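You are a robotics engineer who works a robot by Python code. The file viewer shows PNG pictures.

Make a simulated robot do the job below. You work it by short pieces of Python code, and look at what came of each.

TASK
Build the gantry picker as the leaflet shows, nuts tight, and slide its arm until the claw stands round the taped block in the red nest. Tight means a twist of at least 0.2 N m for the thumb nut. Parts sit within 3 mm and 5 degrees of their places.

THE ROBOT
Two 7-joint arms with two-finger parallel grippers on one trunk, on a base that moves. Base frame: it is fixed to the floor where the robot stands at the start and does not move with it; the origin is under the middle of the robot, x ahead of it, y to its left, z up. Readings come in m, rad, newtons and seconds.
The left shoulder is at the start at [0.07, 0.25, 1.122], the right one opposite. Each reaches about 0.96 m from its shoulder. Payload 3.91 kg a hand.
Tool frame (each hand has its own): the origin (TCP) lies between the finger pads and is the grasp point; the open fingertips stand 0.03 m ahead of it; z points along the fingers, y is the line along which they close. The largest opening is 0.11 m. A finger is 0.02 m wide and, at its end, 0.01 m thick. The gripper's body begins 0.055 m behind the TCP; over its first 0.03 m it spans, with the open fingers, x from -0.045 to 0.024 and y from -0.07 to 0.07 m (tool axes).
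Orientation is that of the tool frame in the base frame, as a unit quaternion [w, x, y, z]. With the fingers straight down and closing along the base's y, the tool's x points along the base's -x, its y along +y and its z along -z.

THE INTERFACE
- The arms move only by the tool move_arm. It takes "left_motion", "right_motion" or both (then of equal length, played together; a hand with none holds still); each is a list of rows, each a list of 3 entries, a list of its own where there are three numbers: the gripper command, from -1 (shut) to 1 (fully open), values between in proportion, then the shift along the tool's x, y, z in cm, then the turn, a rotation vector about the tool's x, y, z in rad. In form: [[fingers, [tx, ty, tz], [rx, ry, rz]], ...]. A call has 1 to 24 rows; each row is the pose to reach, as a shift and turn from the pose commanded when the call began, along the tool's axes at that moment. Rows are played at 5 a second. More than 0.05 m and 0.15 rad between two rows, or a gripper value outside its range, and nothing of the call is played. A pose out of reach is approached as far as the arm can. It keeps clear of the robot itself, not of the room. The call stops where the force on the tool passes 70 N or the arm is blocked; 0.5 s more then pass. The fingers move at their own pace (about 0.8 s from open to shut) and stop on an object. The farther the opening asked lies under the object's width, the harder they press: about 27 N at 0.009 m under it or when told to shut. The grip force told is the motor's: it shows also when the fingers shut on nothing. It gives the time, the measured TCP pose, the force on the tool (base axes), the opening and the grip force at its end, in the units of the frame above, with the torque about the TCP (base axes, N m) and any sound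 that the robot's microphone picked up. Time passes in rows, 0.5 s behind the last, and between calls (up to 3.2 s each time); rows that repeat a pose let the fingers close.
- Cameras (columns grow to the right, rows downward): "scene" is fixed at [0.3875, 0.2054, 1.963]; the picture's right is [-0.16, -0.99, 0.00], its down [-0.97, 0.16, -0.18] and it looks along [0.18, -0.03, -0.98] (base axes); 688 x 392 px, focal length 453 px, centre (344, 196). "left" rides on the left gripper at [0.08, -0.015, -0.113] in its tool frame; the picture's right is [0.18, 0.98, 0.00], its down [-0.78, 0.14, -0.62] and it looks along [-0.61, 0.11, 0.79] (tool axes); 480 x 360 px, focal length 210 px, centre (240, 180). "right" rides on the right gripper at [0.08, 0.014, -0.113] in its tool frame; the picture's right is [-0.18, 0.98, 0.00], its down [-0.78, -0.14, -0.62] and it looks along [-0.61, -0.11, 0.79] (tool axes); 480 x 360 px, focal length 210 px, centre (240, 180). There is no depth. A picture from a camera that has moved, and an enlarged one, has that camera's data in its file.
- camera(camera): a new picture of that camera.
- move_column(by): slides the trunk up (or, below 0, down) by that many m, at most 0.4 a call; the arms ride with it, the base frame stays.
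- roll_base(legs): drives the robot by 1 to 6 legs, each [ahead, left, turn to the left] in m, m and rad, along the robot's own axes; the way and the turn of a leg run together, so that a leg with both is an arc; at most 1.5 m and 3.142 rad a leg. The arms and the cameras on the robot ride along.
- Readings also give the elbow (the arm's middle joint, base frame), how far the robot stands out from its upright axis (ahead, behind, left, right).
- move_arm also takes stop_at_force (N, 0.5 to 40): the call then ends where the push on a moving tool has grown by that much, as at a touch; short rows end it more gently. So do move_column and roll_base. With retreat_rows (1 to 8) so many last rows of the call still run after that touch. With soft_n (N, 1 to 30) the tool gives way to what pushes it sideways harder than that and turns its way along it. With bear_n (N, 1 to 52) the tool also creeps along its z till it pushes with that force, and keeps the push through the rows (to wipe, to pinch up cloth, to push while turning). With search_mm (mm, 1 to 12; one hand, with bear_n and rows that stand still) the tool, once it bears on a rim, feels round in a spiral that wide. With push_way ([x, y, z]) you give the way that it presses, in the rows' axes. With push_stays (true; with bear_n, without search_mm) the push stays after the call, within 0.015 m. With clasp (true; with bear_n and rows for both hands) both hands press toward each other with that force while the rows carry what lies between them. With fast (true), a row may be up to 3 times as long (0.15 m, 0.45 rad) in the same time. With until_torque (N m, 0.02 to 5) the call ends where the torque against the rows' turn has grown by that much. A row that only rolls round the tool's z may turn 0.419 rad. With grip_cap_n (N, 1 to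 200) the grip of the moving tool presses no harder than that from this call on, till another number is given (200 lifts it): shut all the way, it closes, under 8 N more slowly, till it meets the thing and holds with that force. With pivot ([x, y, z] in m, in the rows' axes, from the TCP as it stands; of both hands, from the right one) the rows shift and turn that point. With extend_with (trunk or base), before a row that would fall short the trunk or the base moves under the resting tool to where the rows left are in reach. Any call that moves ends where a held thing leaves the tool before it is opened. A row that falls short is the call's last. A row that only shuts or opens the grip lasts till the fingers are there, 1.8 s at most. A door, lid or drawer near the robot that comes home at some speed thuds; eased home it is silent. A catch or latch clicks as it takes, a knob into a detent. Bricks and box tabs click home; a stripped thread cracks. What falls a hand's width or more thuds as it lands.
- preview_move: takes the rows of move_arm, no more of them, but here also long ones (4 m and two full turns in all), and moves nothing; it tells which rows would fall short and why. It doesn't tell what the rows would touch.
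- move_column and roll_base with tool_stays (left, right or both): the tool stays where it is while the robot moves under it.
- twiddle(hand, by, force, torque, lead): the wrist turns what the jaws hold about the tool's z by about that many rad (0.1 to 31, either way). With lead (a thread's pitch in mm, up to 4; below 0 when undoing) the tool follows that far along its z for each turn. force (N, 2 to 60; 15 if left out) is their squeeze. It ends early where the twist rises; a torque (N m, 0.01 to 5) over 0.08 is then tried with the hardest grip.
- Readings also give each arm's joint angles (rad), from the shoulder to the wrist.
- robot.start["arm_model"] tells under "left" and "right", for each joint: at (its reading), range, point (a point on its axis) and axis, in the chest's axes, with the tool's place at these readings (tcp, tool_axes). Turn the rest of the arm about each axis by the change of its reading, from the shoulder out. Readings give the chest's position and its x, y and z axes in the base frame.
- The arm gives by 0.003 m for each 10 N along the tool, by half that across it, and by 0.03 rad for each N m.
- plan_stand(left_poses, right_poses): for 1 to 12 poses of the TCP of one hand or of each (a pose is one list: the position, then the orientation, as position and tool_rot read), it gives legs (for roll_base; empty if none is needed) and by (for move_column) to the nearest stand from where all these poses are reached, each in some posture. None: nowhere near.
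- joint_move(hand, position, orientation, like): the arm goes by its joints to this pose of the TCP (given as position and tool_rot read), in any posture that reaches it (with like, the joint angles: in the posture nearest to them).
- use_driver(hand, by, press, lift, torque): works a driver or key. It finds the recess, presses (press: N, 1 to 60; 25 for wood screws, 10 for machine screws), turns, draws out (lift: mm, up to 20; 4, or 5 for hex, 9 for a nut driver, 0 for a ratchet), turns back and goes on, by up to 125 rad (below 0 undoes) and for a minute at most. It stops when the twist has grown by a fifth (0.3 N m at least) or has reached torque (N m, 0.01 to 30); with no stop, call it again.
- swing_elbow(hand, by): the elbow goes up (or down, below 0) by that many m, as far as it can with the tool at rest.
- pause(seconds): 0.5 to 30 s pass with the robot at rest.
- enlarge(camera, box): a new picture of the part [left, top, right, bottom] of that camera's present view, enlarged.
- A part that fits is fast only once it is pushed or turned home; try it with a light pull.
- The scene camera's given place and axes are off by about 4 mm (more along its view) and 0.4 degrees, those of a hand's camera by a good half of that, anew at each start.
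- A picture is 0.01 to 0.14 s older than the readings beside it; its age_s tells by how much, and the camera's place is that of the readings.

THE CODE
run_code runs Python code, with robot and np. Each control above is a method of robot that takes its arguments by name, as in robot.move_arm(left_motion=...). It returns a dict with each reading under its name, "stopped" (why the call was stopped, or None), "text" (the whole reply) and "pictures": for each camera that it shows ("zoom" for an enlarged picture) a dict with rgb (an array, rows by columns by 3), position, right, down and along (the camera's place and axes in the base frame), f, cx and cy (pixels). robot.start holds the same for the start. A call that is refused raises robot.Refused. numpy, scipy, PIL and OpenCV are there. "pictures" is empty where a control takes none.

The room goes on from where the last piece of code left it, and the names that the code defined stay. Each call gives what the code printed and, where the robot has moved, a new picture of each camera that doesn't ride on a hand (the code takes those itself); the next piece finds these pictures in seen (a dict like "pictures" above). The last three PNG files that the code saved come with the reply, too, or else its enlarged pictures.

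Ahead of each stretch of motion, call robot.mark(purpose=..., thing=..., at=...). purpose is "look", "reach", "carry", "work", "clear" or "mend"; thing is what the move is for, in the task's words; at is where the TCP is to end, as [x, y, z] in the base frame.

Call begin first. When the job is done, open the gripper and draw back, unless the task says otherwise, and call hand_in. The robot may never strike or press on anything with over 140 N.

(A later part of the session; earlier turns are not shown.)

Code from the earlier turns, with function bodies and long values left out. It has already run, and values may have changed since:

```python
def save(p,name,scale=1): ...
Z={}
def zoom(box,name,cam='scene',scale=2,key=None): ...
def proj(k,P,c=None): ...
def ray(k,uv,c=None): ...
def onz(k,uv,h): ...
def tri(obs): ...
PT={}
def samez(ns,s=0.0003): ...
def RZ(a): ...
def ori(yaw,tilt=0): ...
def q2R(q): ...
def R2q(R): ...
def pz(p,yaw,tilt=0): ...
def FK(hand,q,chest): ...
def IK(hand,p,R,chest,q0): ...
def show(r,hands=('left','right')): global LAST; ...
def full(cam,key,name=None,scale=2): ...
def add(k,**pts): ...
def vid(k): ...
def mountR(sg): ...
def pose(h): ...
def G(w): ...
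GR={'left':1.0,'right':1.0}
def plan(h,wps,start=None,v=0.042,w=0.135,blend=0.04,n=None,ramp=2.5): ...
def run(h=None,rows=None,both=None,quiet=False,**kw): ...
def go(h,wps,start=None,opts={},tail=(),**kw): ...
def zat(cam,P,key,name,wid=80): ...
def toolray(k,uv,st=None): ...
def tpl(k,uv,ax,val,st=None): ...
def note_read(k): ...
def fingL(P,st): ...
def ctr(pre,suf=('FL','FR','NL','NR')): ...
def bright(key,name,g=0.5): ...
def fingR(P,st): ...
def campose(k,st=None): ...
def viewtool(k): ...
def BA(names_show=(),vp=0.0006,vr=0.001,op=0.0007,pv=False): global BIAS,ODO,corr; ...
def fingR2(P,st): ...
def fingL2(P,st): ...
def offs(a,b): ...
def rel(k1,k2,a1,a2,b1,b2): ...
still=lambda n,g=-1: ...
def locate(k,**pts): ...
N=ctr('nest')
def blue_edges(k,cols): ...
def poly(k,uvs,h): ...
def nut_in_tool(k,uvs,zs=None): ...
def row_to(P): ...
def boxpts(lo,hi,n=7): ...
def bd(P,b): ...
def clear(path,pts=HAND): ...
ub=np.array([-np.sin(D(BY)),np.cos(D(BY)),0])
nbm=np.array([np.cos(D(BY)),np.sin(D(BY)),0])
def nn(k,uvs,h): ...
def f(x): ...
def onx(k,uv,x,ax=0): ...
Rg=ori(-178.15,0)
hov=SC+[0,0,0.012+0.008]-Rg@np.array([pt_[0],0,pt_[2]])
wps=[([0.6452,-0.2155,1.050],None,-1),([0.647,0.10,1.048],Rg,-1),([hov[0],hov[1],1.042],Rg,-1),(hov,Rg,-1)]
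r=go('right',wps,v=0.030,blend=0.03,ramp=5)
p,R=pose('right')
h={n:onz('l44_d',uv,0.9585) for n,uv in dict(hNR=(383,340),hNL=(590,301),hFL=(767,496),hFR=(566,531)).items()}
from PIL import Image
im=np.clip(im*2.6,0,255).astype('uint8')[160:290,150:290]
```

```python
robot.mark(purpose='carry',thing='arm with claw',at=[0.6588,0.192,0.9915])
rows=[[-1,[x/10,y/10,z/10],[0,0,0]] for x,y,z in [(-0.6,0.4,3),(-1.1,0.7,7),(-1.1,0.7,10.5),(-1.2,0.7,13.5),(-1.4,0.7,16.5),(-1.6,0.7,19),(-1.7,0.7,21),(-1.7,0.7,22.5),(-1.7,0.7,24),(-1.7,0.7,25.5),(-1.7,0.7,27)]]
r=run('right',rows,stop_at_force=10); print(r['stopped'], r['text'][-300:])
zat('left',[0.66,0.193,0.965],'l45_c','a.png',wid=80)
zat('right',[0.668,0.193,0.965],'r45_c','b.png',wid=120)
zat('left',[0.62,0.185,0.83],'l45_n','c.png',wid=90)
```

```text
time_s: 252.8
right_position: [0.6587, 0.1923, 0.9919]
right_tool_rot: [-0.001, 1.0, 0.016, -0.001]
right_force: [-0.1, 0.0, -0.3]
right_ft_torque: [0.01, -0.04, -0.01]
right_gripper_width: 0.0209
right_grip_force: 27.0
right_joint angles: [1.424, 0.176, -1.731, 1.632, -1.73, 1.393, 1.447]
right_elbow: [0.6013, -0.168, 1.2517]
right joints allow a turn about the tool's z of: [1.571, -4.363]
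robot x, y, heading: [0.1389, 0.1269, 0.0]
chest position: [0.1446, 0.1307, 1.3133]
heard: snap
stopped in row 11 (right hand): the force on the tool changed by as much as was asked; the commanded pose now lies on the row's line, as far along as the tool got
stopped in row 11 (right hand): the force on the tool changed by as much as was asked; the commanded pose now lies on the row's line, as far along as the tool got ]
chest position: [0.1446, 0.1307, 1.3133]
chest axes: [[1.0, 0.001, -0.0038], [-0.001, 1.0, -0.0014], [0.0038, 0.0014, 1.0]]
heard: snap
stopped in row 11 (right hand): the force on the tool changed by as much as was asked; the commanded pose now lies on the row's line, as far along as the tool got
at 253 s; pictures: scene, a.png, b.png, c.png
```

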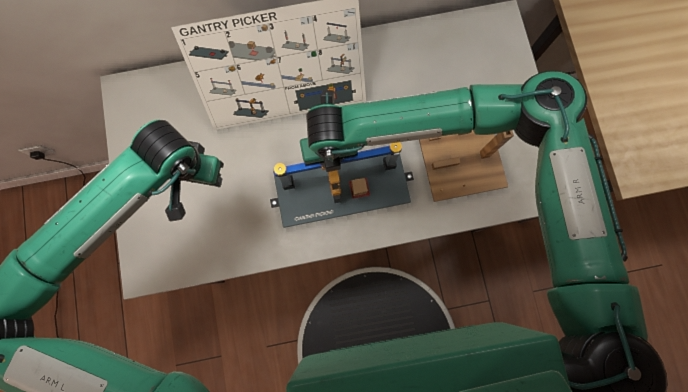

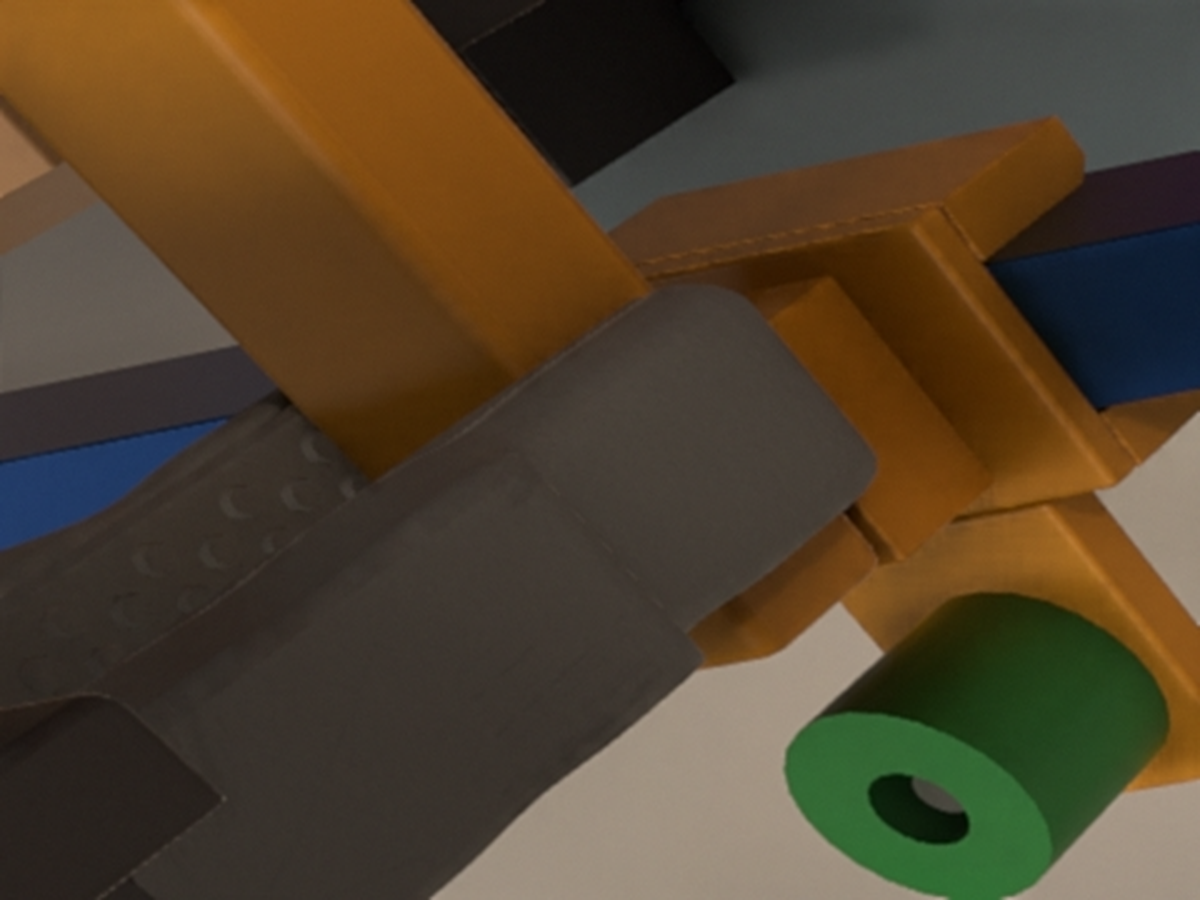

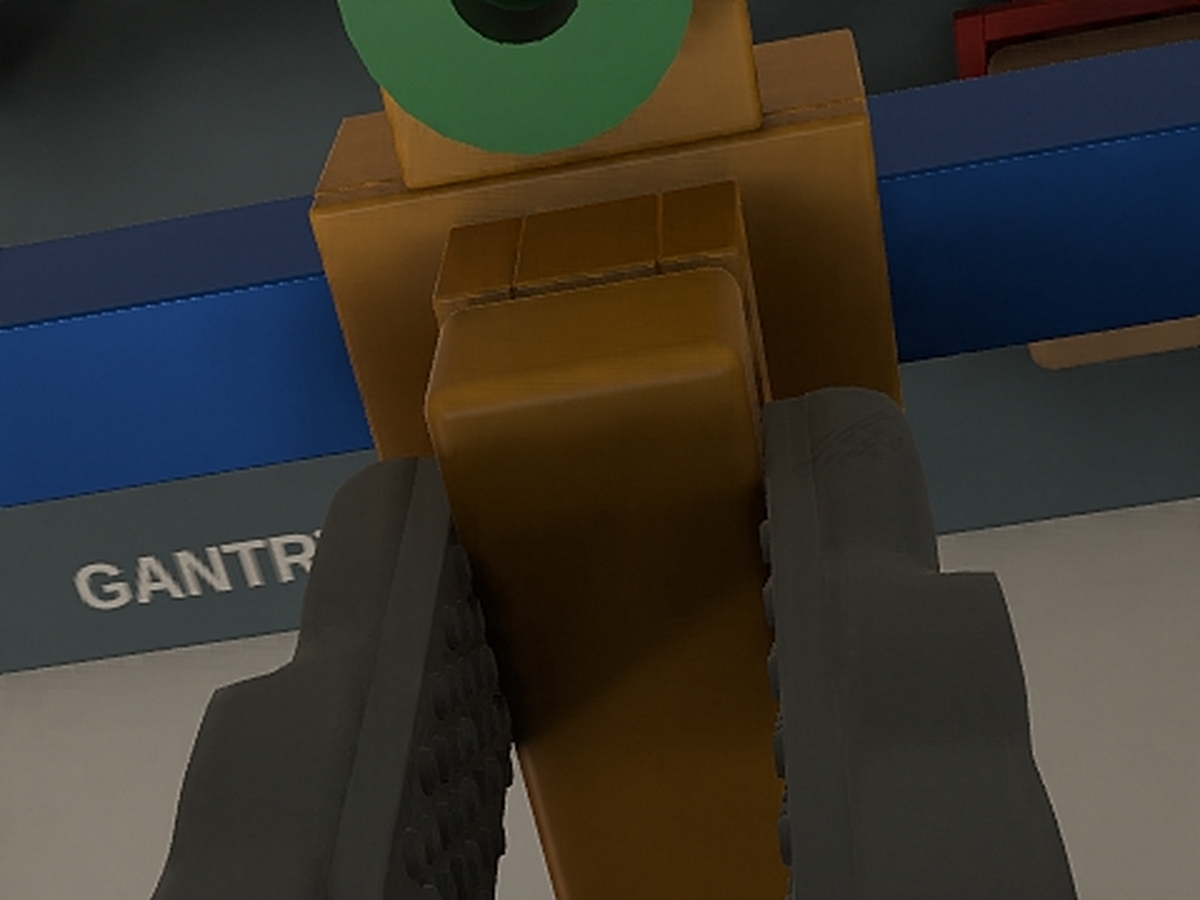

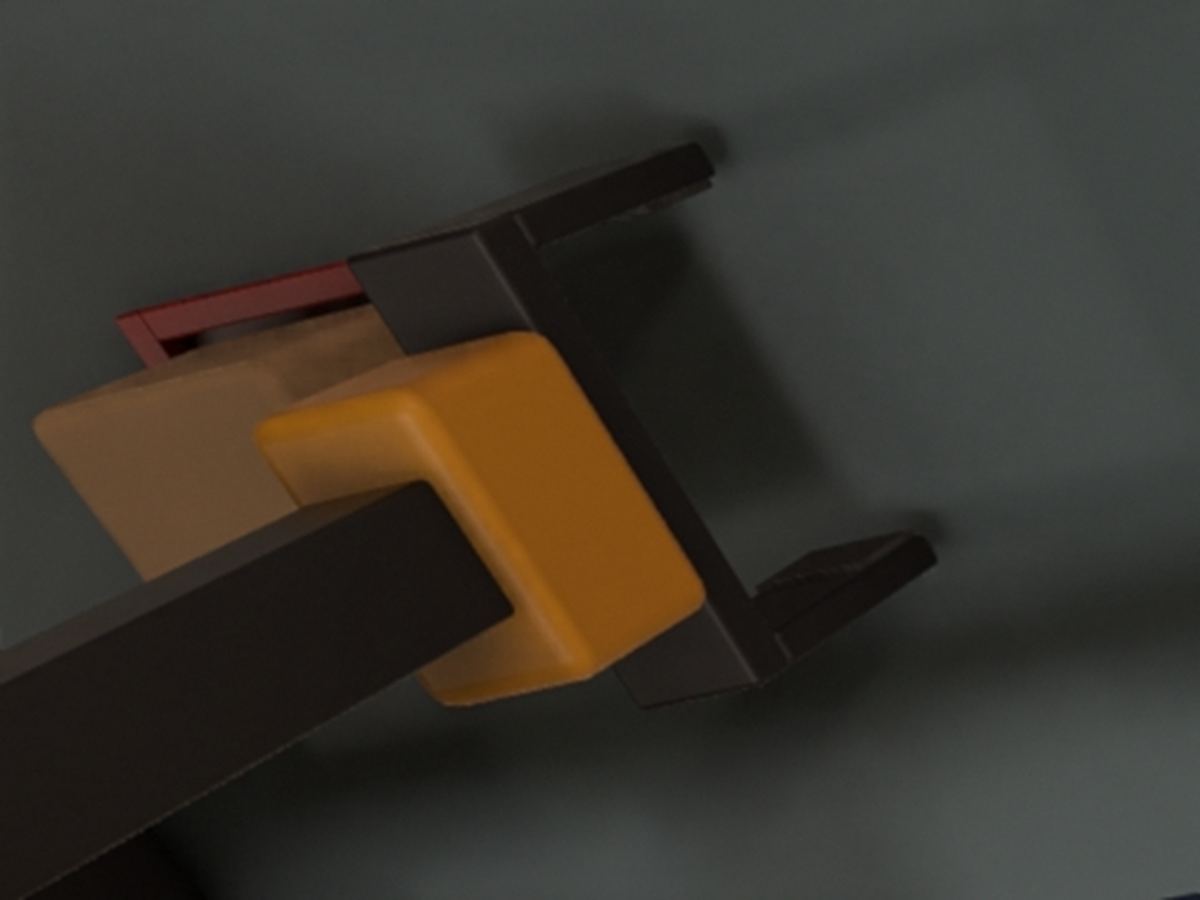

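```python
p,R=pose('right'); pg=p+R@np.array([0.0096,0.0004,0.0329]); print('peg',pg)
print('N',N,'ub',ub,'nbm',nbm)
u3=np.r_[ub[:2],0]; n3=np.r_[nbm[:2],0]
def onpl(k,uv,P0,n):
    a=onz(k,uv,0.8); b=onz(k,uv,0.9); d=b-a; return a+d*((P0-a)@n)/(d@n)
loc=lambda P:np.round(1000*np.array([(P-N)@n3,(P-N)@u3,P[2]]),1)
print('peg',loc(pg))
for n,uv in dict(nOut=(698,141),nIn=(717,172),nPad=(712,186),fPad=(905,530),fIn=(918,533),fOut=(937,562),topN=(476,231),topF=(757,682)).items():
    print(n,loc(onpl('l45_n',uv,pg+0.009*u3,u3)))
for n,uv in dict(topNR=(346,259),topFR=(640,708)).items():
    print(n,loc(onpl('l45_n',uv,pg-0.009*u3,u3)))
print('nestNR',loc(onz('l45_n',(116,318),0.794)), loc(PT['nestNR']))
zat('scene',[0.62,0.16,0.85],'s45','a.png',wid=115); bright('s45','a.png',0.6)
full('right','r45','b.png')
```

```text
peg [0.6682 0.1923 0.959 ]
N [0.6214 0.1286 0.794 ] ub [-0.0323  0.9995  0.    ] nbm [0.9995 0.0323 0.    ]
peg [ 48.9  62.1 959. ]
nOut [-29.   71.1 799.4]
nIn [-25.1  71.1 799.2]
nPad [-23.9  71.1 801.7]
fPad [ 21.   71.1 802.7]
fIn [ 22.2  71.1 800.4]
fOut [ 26.5  71.1 799.9]
topN [-28.5  71.1 846.7]
topF [ 26.2  71.1 847.1]
topNR [-28.8  53.1 845.5]
topFR [ 26.5  53.1 845.8]
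nestNR [-24.9 -24.6 794. ] [-23.9 -23.7 794.6]
at 253 s; pictures: a.png, b.png
```

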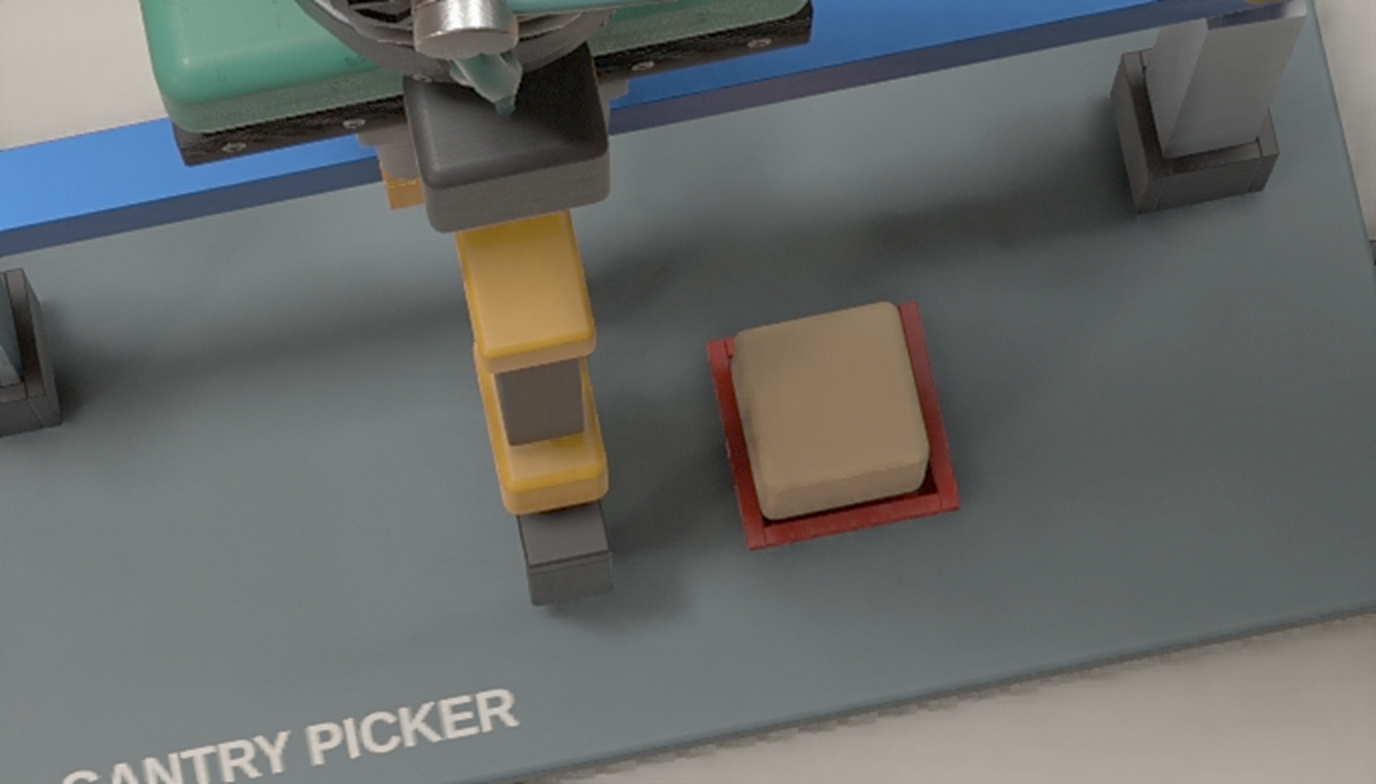

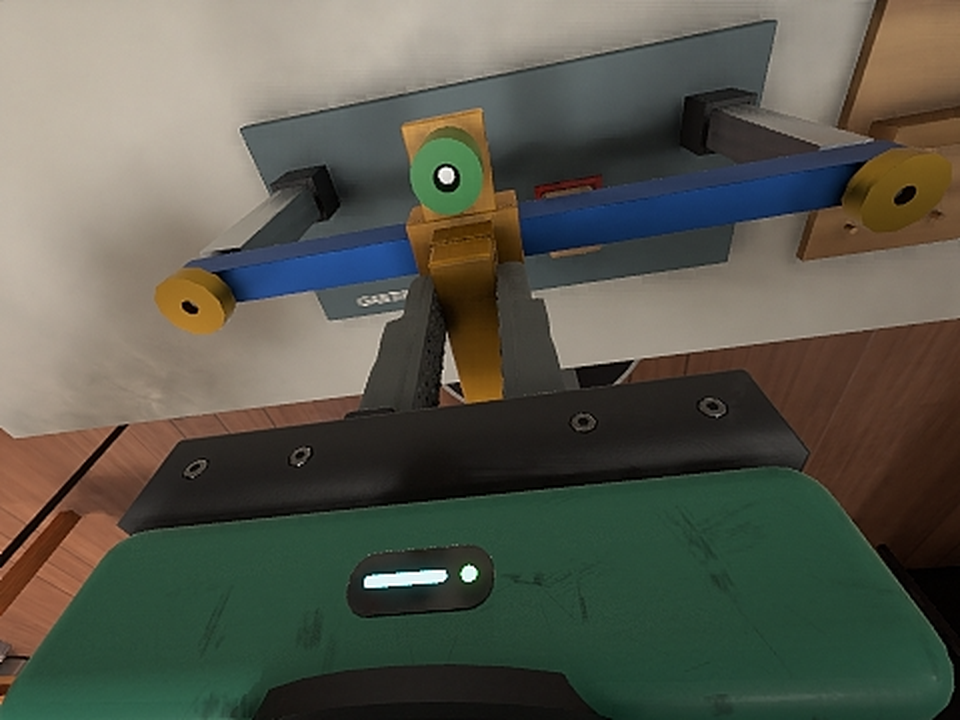

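```python
for n,(uv,z) in dict(tipL=((531,605),0.7985),tipR=((613,591),0.7985),palmL=((526,564),0.846),palmR=((610,550),0.846),nestNL=((750,549),0.794),nestNR=((959,512),0.794),nestFL=((706,341),0.794),nestFR=((916,301),0.794),
   bL1=((734,360),0.825),bL2=((754,470),0.825),bR1=((903,325),0.825),bR2=((926,440),0.825),bF=((815,314),0.825)).items(): print(n,loc(onz('s45',uv,z)))
```

```text
tipL [-27.4  72.4 798.5]
tipR [-27.9  54.4 798.5]
palmL [-27.   72.2 846. ]
palmR [-27.5  54.5 846. ]
nestNL [-24.   23.1 794. ]
nestNR [-25.  -23.2 794. ]
nestFL [ 23.4  23.2 794. ]
nestFR [ 23.  -23.8 794. ]
bL1 [ 11.4  19.8 825. ]
bL2 [-12.9  20.5 825. ]
bR1 [ 11.7 -17.2 825. ]
bR2 [-13.8 -16.7 825. ]
bF [ 17.8   0.8 825. ]
at 253 s; pictures: none, as the robot has not moved
```

```python
p,R=pose('right'); tgt=p-0.063*u3
robot.mark(purpose='work',thing='arm with claw, slid along the beam to the taped block',at=[float(v) for v in tgt])
r=go('right',[(tgt,None,-1)],v=0.005,ramp=2,opts=dict(stop_at_force=8)); print(tgt, r['stopped'])
zat('scene',[0.62,0.13,0.85],'s46','a.png',wid=115); bright('s46','a.png',0.6)
zat('left',[0.62,0.128,0.82],'l46_n','b.png',wid=80); bright('l46_n','b.png',0.6)
zat('left',[0.67,0.13,0.95],'l46_c','c.png',wid=80)
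```

```text
time_s: 256.1
right_position: [0.6593, 0.1304, 0.9924]
right_tool_rot: [-0.002, 1.0, 0.017, 0.0]
right_force: [0.3, 1.0, 2.9]
right_ft_torque: [0.06, -0.05, 0.01]
right_gripper_width: 0.0209
right_grip_force: 27.1
right_joint angles: [1.429, 0.33, -1.738, 1.745, -1.745, 1.381, 1.408]
right_elbow: [0.5871, -0.2284, 1.2576]
right joints allow a turn about the tool's z of: [1.571, -4.363]
robot x, y, heading: [0.1389, 0.1269, 0.0]
chest position: [0.1445, 0.1306, 1.3134]
[0.6607 0.1293 0.9919] None
at 256 s; pictures: scene, a.png, b.png, c.png
```

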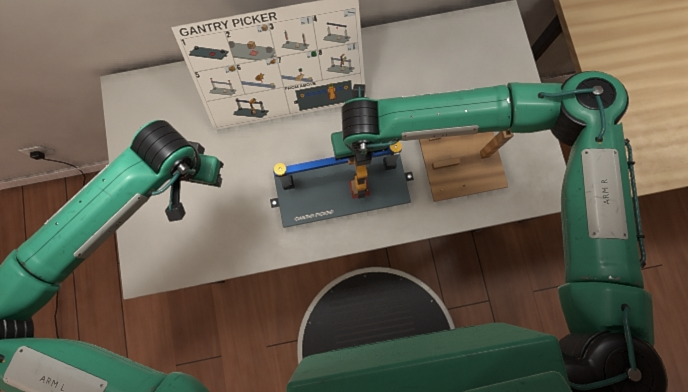

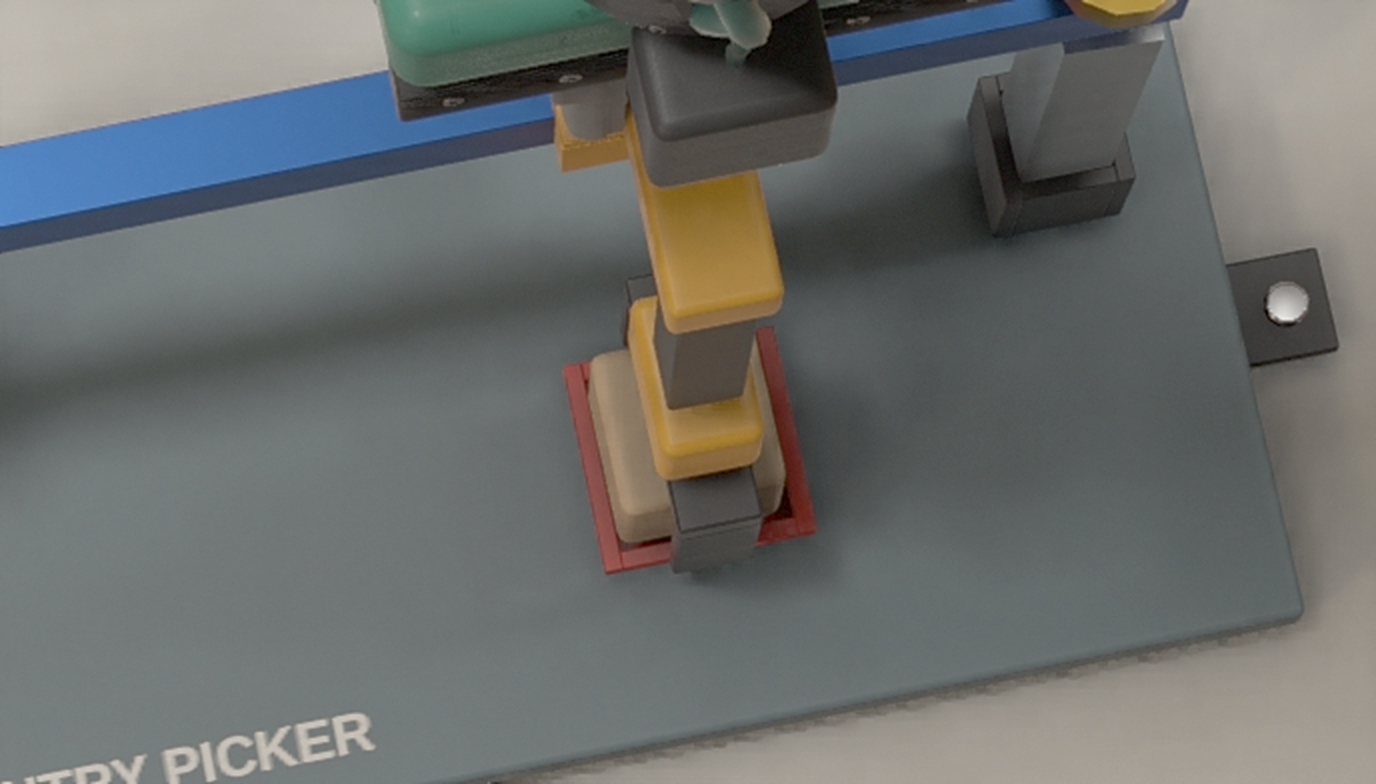

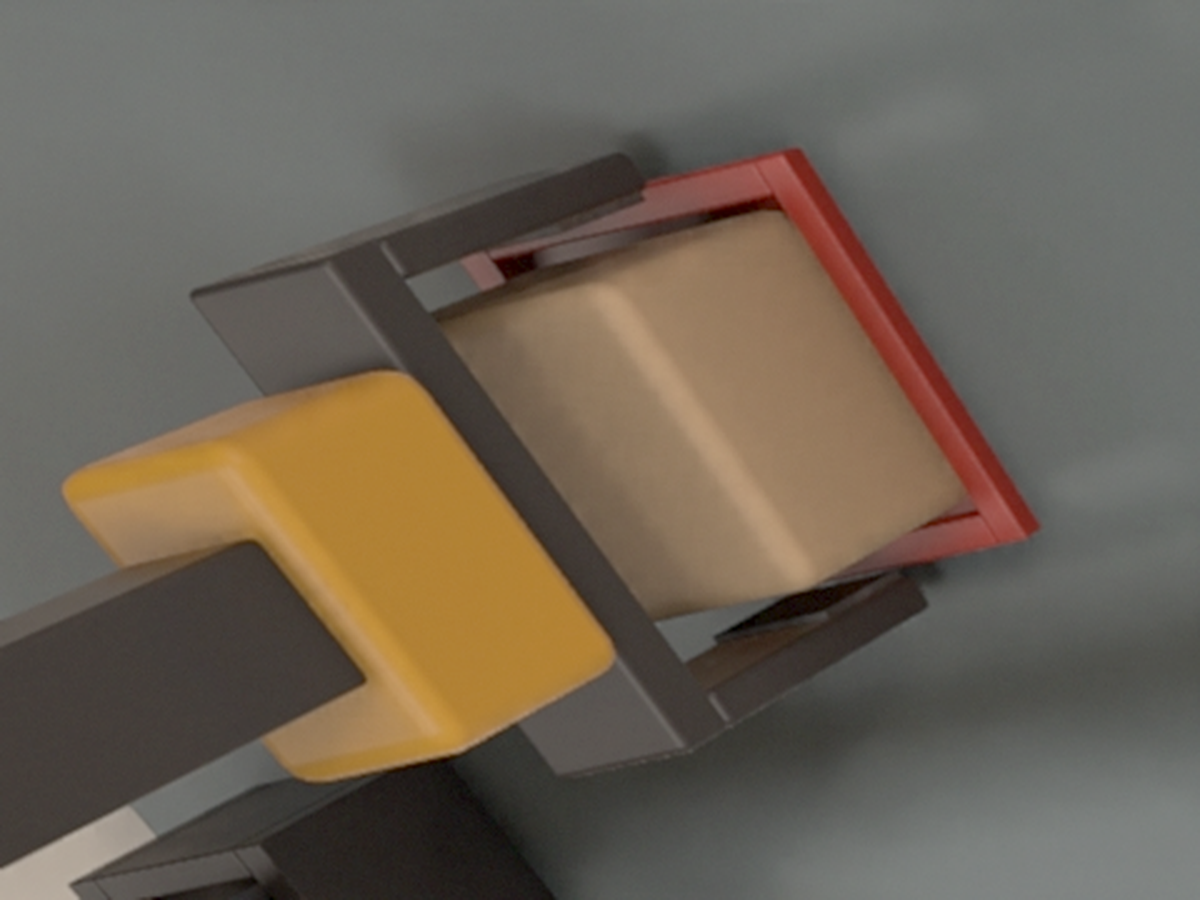

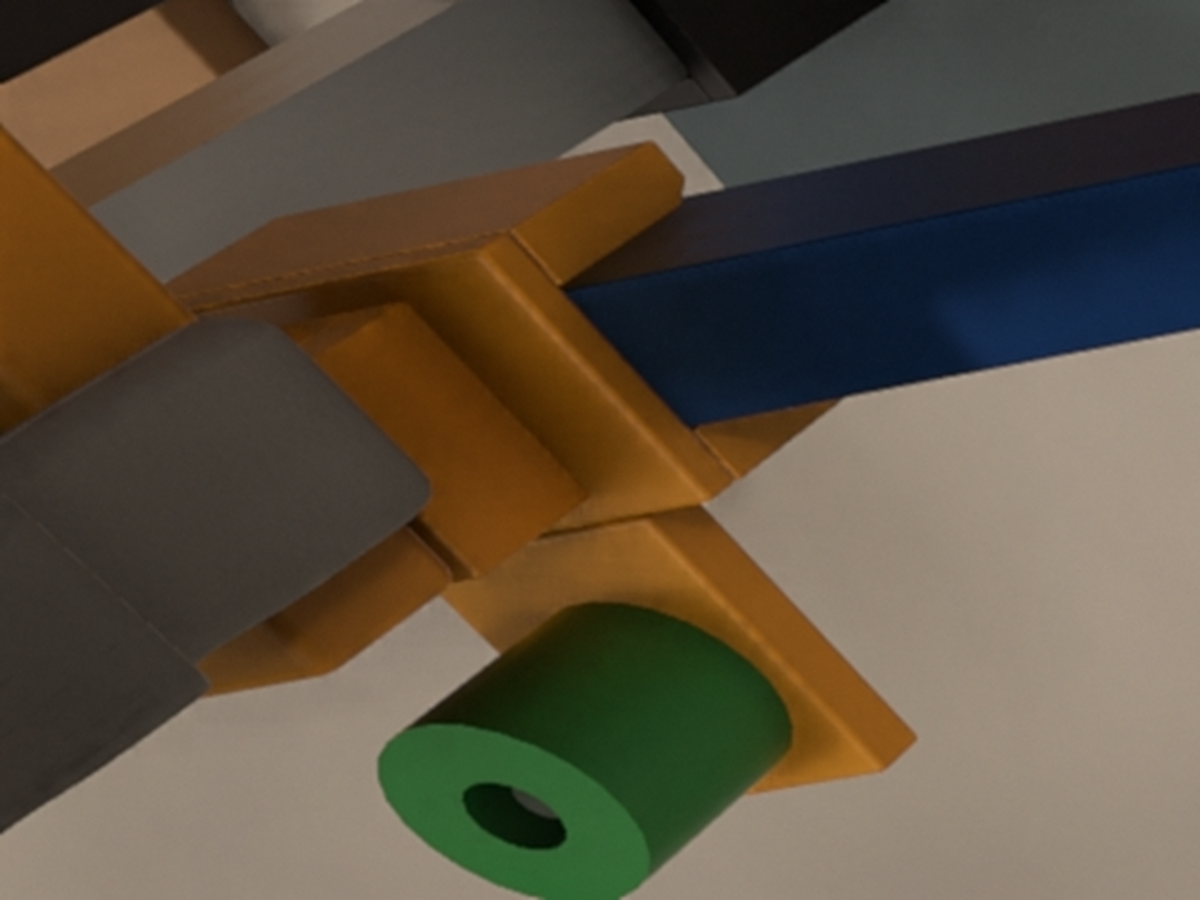

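```python
for n,(uv,z) in dict(tipL=((673,574),0.7985),tipR=((753,559),0.7985),palmL=((679,531),0.846),palmR=((762,516),0.846),palmFL=((627,281),0.846),nestNL=((606,573),0.794),nestNR=((816,533),0.794),nestFL=((563,365),0.794),nestFR=((773,326),0.794)).items(): print(n,loc(onz('s46',uv,z)))
for n,uv in dict(nOut=(624,153),fOut=(929,602),topN=(329,260),topF=(688,750)).items(): print(n,loc(onpl('l46_n',uv,N+0.009*u3,u3)))
for n,uv in dict(NL=(797,148),FL=(1032,538)).items(): print(n,loc(onz('l46_n',uv,0.794)))
zat('scene',[0.90,0.13,0.81],'s46l','a.png',wid=115)
zat('scene',[0.90,0.30,0.81],'s46m','b.png',wid=115)
print(G(0.05))
```

```text
tipL [-27.9   9.2 798.5]
tipR [-28.1  -8.5 798.5]
palmL [-27.5   9.2 846. ]
palmR [-27.8  -8.4 846. ]
palmFL [ 27.2   9.  846. ]
nestNL [-24.   23.2 794. ]
nestNR [-24.4 -23.5 794. ]
nestFL [ 23.4  23.1 794. ]
nestFR [ 22.8 -23.9 794. ]
nOut [-28.9   9.  800.8]
fOut [ 25.9   9.  800.2]
topN [-28.9   9.  847.3]
topF [ 26.3   9.  847.7]
NL [-24.8  24.2 794. ]
FL [ 22.4  22.4 794. ]
-0.09090909090909083
at 256 s; pictures: a.png, b.png
```

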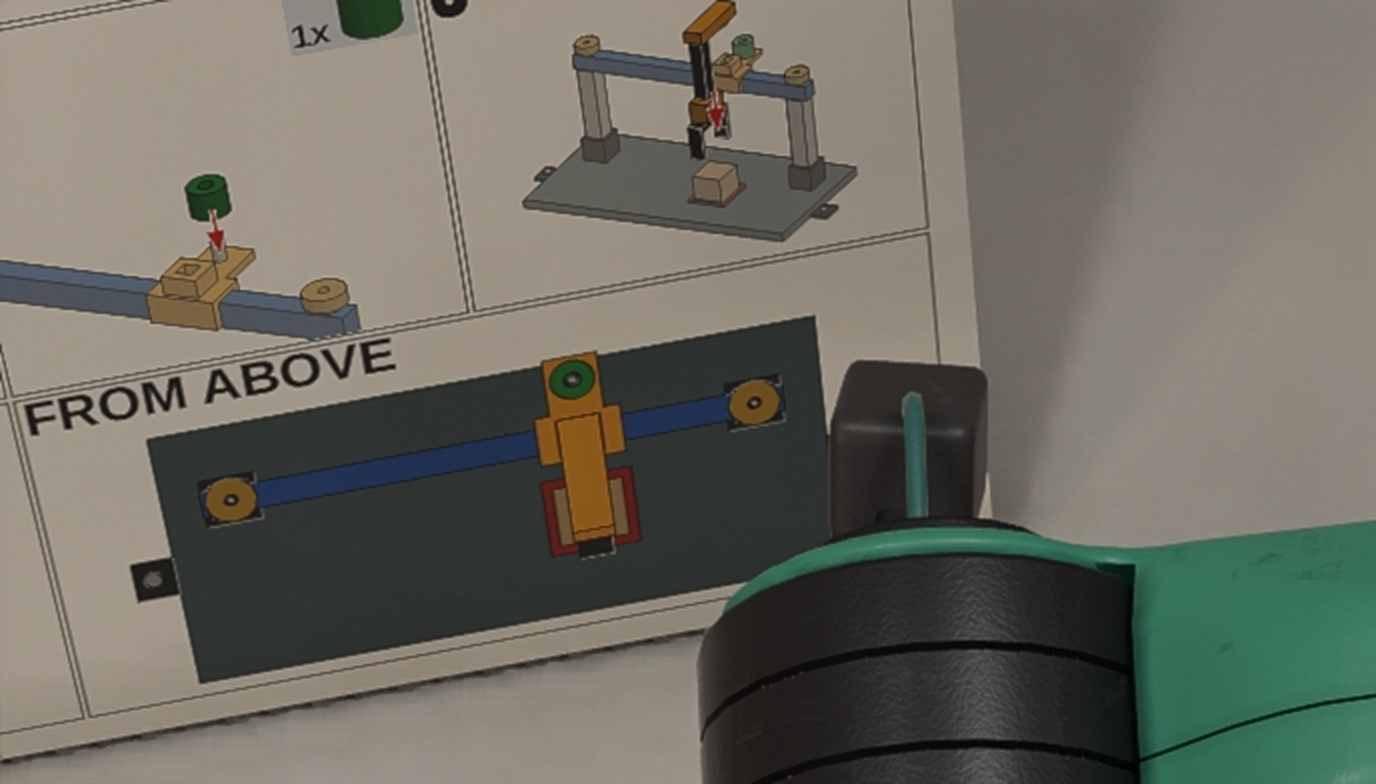

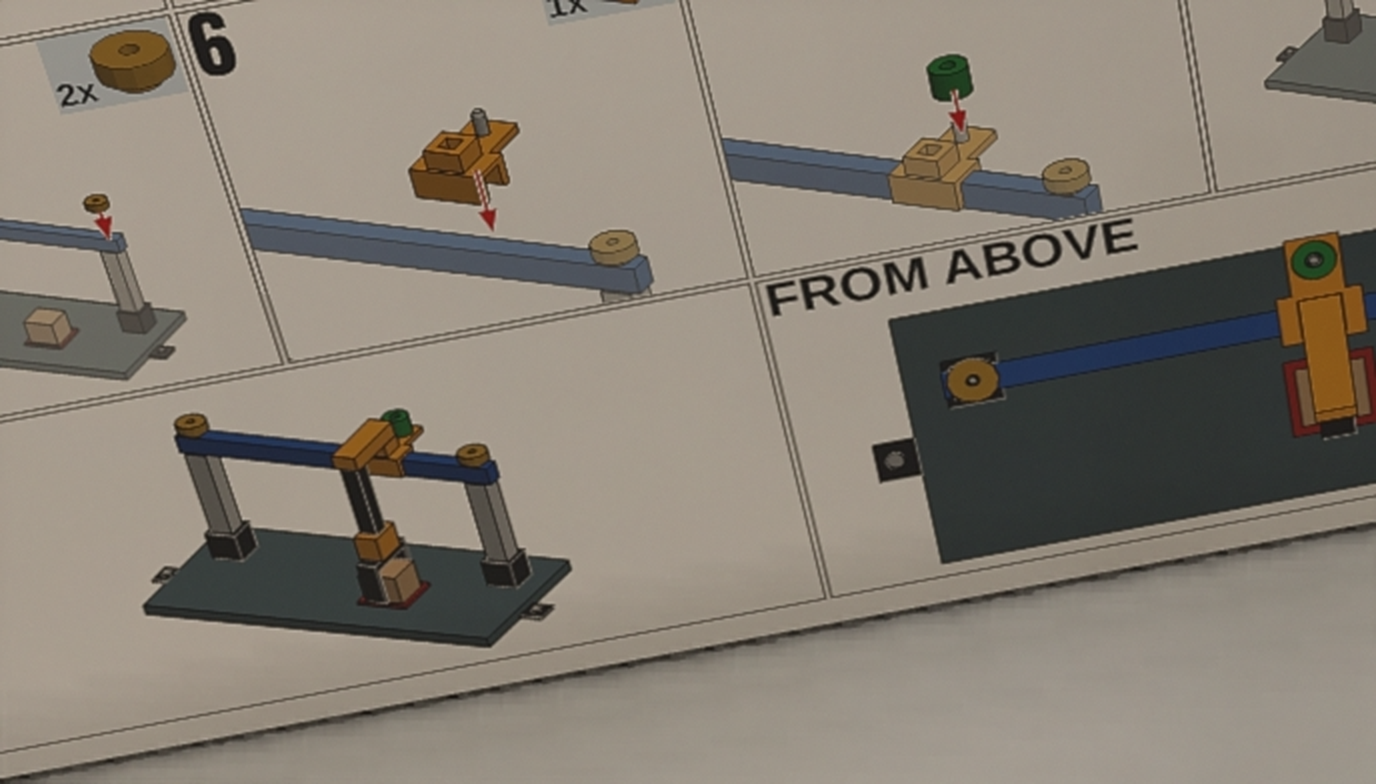

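```python
p,R=pose('right'); end=[0.64,-0.04,1.11]
robot.mark(purpose='clear',thing='arm with claw',at=end)
g=G(0.048); GR['right']=g
rows=[[G(0.02),[0,0,-0.05],[0,0,0]],[G(0.034),[0,0,-0.08],[0,0,0]],[g,[0,0,-0.1],[0,0,0]],[g,[0,0,-0.1],[0,0,0]]]+plan('right',[(p+[0,0,0.085],None,g),(end,None,g)],v=0.03,blend=0.035,ramp=4)
print(np.array([q for q,_ in plan.path]))
r=run('right',rows)
zat('scene',[0.65,0.13,0.88],'s47','a.png',wid=115); bright('s47','a.png',0.6)
zat('left',[0.62,0.128,0.82],'l47_n','b.png',wid=80); bright('l47_n','b.png',0.6)
zat('left',[0.67,0.13,0.95],'l47_c','c.png',wid=80)
```

```text
[[ 0.6593  0.1304  0.9956]
 [ 0.6593  0.1304  1.0052]
 [ 0.6593  0.1304  1.0211]
 [ 0.6593  0.1304  1.0435]
 [ 0.6583  0.122   1.0701]
 [ 0.6554  0.0962  1.0839]
 [ 0.6521  0.067   1.0895]
 [ 0.6488  0.0377  1.0951]
 [ 0.6457  0.0099  1.1005]
 [ 0.6432 -0.0119  1.1046]
 [ 0.6414 -0.0275  1.1076]
 [ 0.6404 -0.0369  1.1094]
 [ 0.64   -0.04    1.11  ]]
time_s: 260.9
right_position: [0.6397, -0.0404, 1.1099]
right_tool_rot: [0.0, 1.0, 0.014, -0.001]
right_force: [0.4, 0.1, -0.5]
right_ft_torque: [-0.02, -0.02, -0.01]
right_gripper_width: 0.048
right_grip_force: 0.0
right_joint angles: [1.6, 0.787, -1.634, 2.054, -1.573, 1.522, 1.239]
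right_elbow: [0.5039, -0.3927, 1.3174]
right joints allow a turn about the tool's z of: [1.745, -4.189]
robot x, y, heading: [0.1389, 0.1268, 0.0]
chest position: [0.1433, 0.131, 1.3107]
at 261 s; pictures: scene, a.png, b.png, c.png
```

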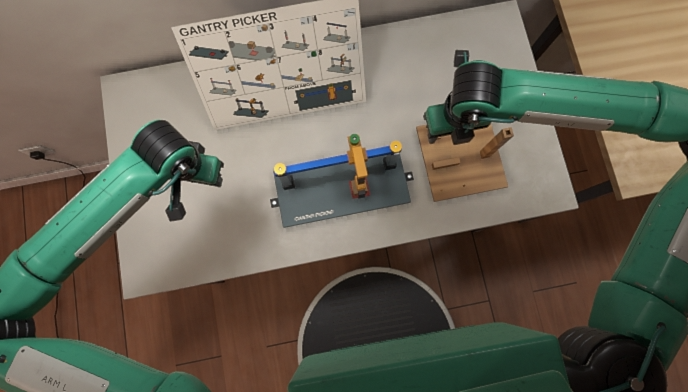

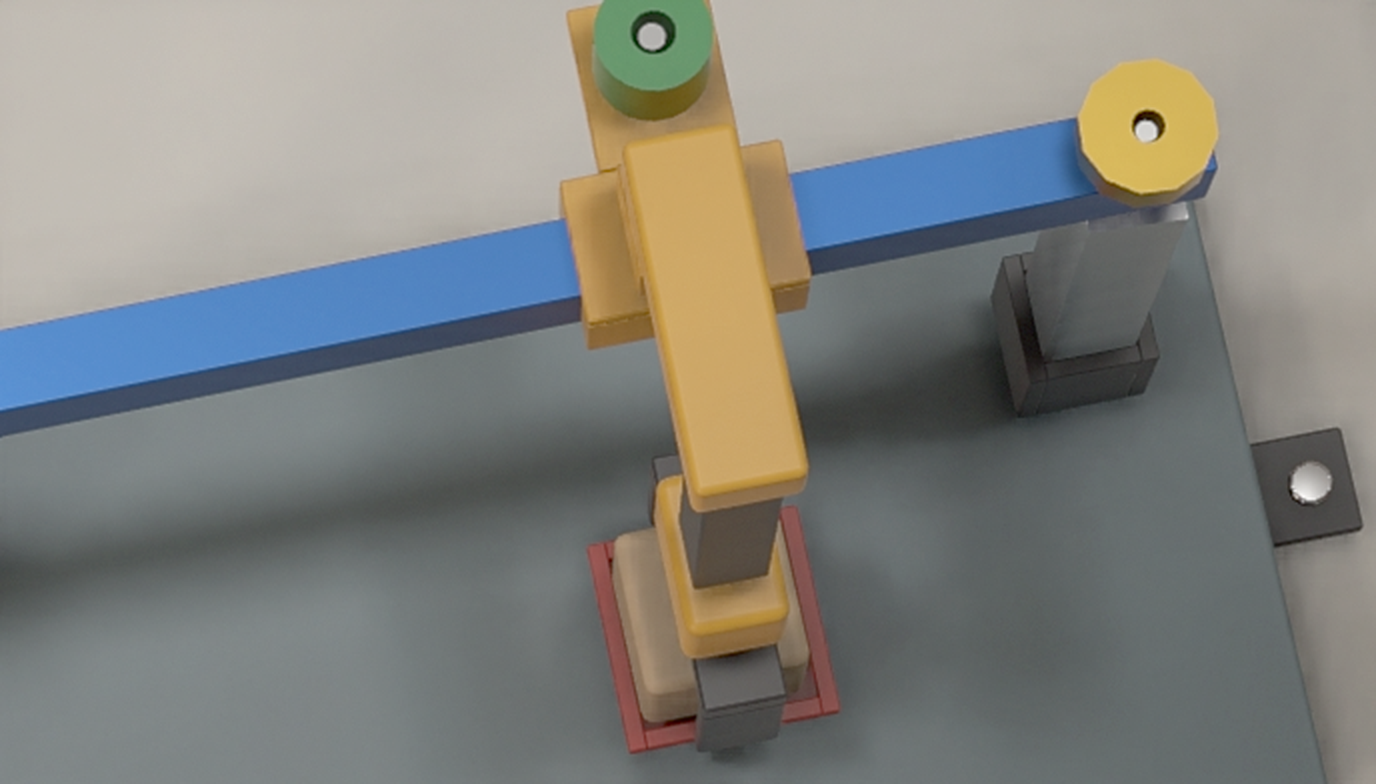

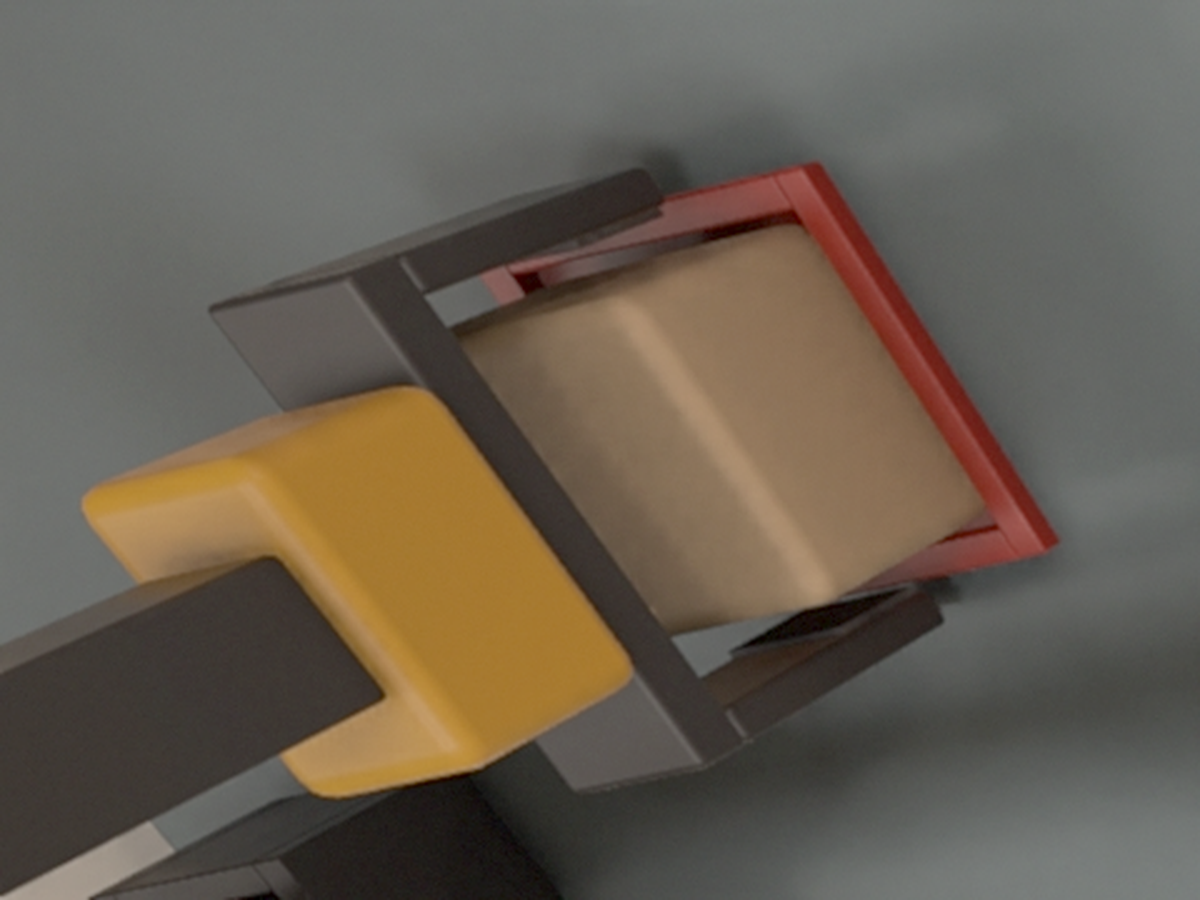

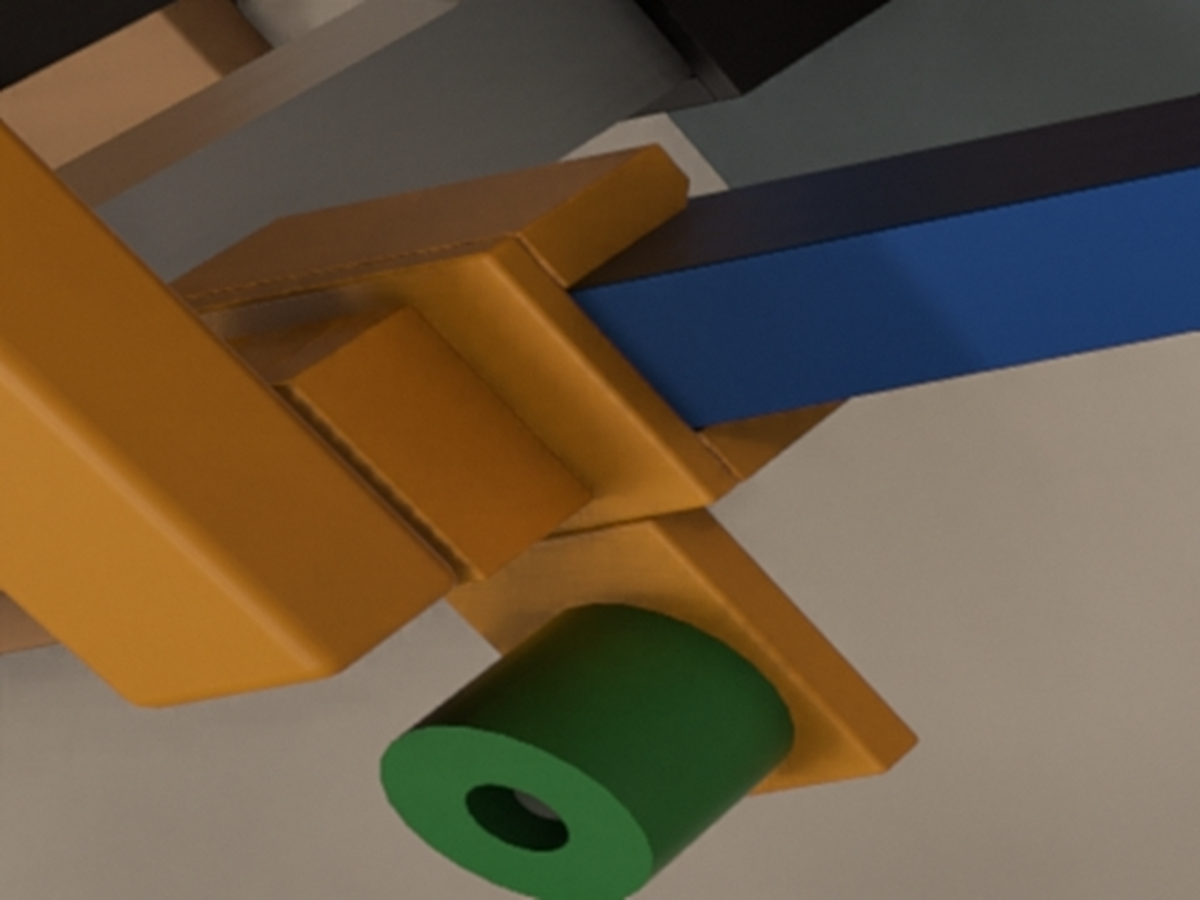

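```python
for n,(uv,z) in dict(tipL=((698,753),0.7985),tipR=((777,738),0.7985),palmL=((703,709),0.846),palmR=((785,695),0.846),nestNL=((630,753),0.794),nestNR=((840,713),0.794),carFL=((561,182),0.946),carFR=((782,140),0.946),carNL=((586,321),0.946),carNR=((811,281),0.946)).items(): print(n,loc(onz('s47',uv,z)))
zat('scene',[0.65,0.175,0.87],'s48','a.png',wid=190)
zat('left',[0.664,0.31,0.89],'l48','b.png',wid=110); bright('l48','b.png',0.7)
zat('right',[0.66,0.07,0.89],'r48','c.png',wid=170); bright('r48','c.png',0.7)
```

```text
tipL [-27.8   9.  798.5]
tipR [-28.   -8.5 798.5]
palmL [-27.2   9.1 846. ]
palmR [-27.7  -8.2 846. ]
nestNL [-24.1  23.2 794. ]
nestNR [-24.5 -23.5 794. ]
carFL [ 61.7  21.5 946. ]
carFR [ 61.4 -22.1 946. ]
carNL [ 33.5  22.4 946. ]
carNR [ 32.7 -21.7 946. ]
at 261 s; pictures: a.png, b.png, c.png
```

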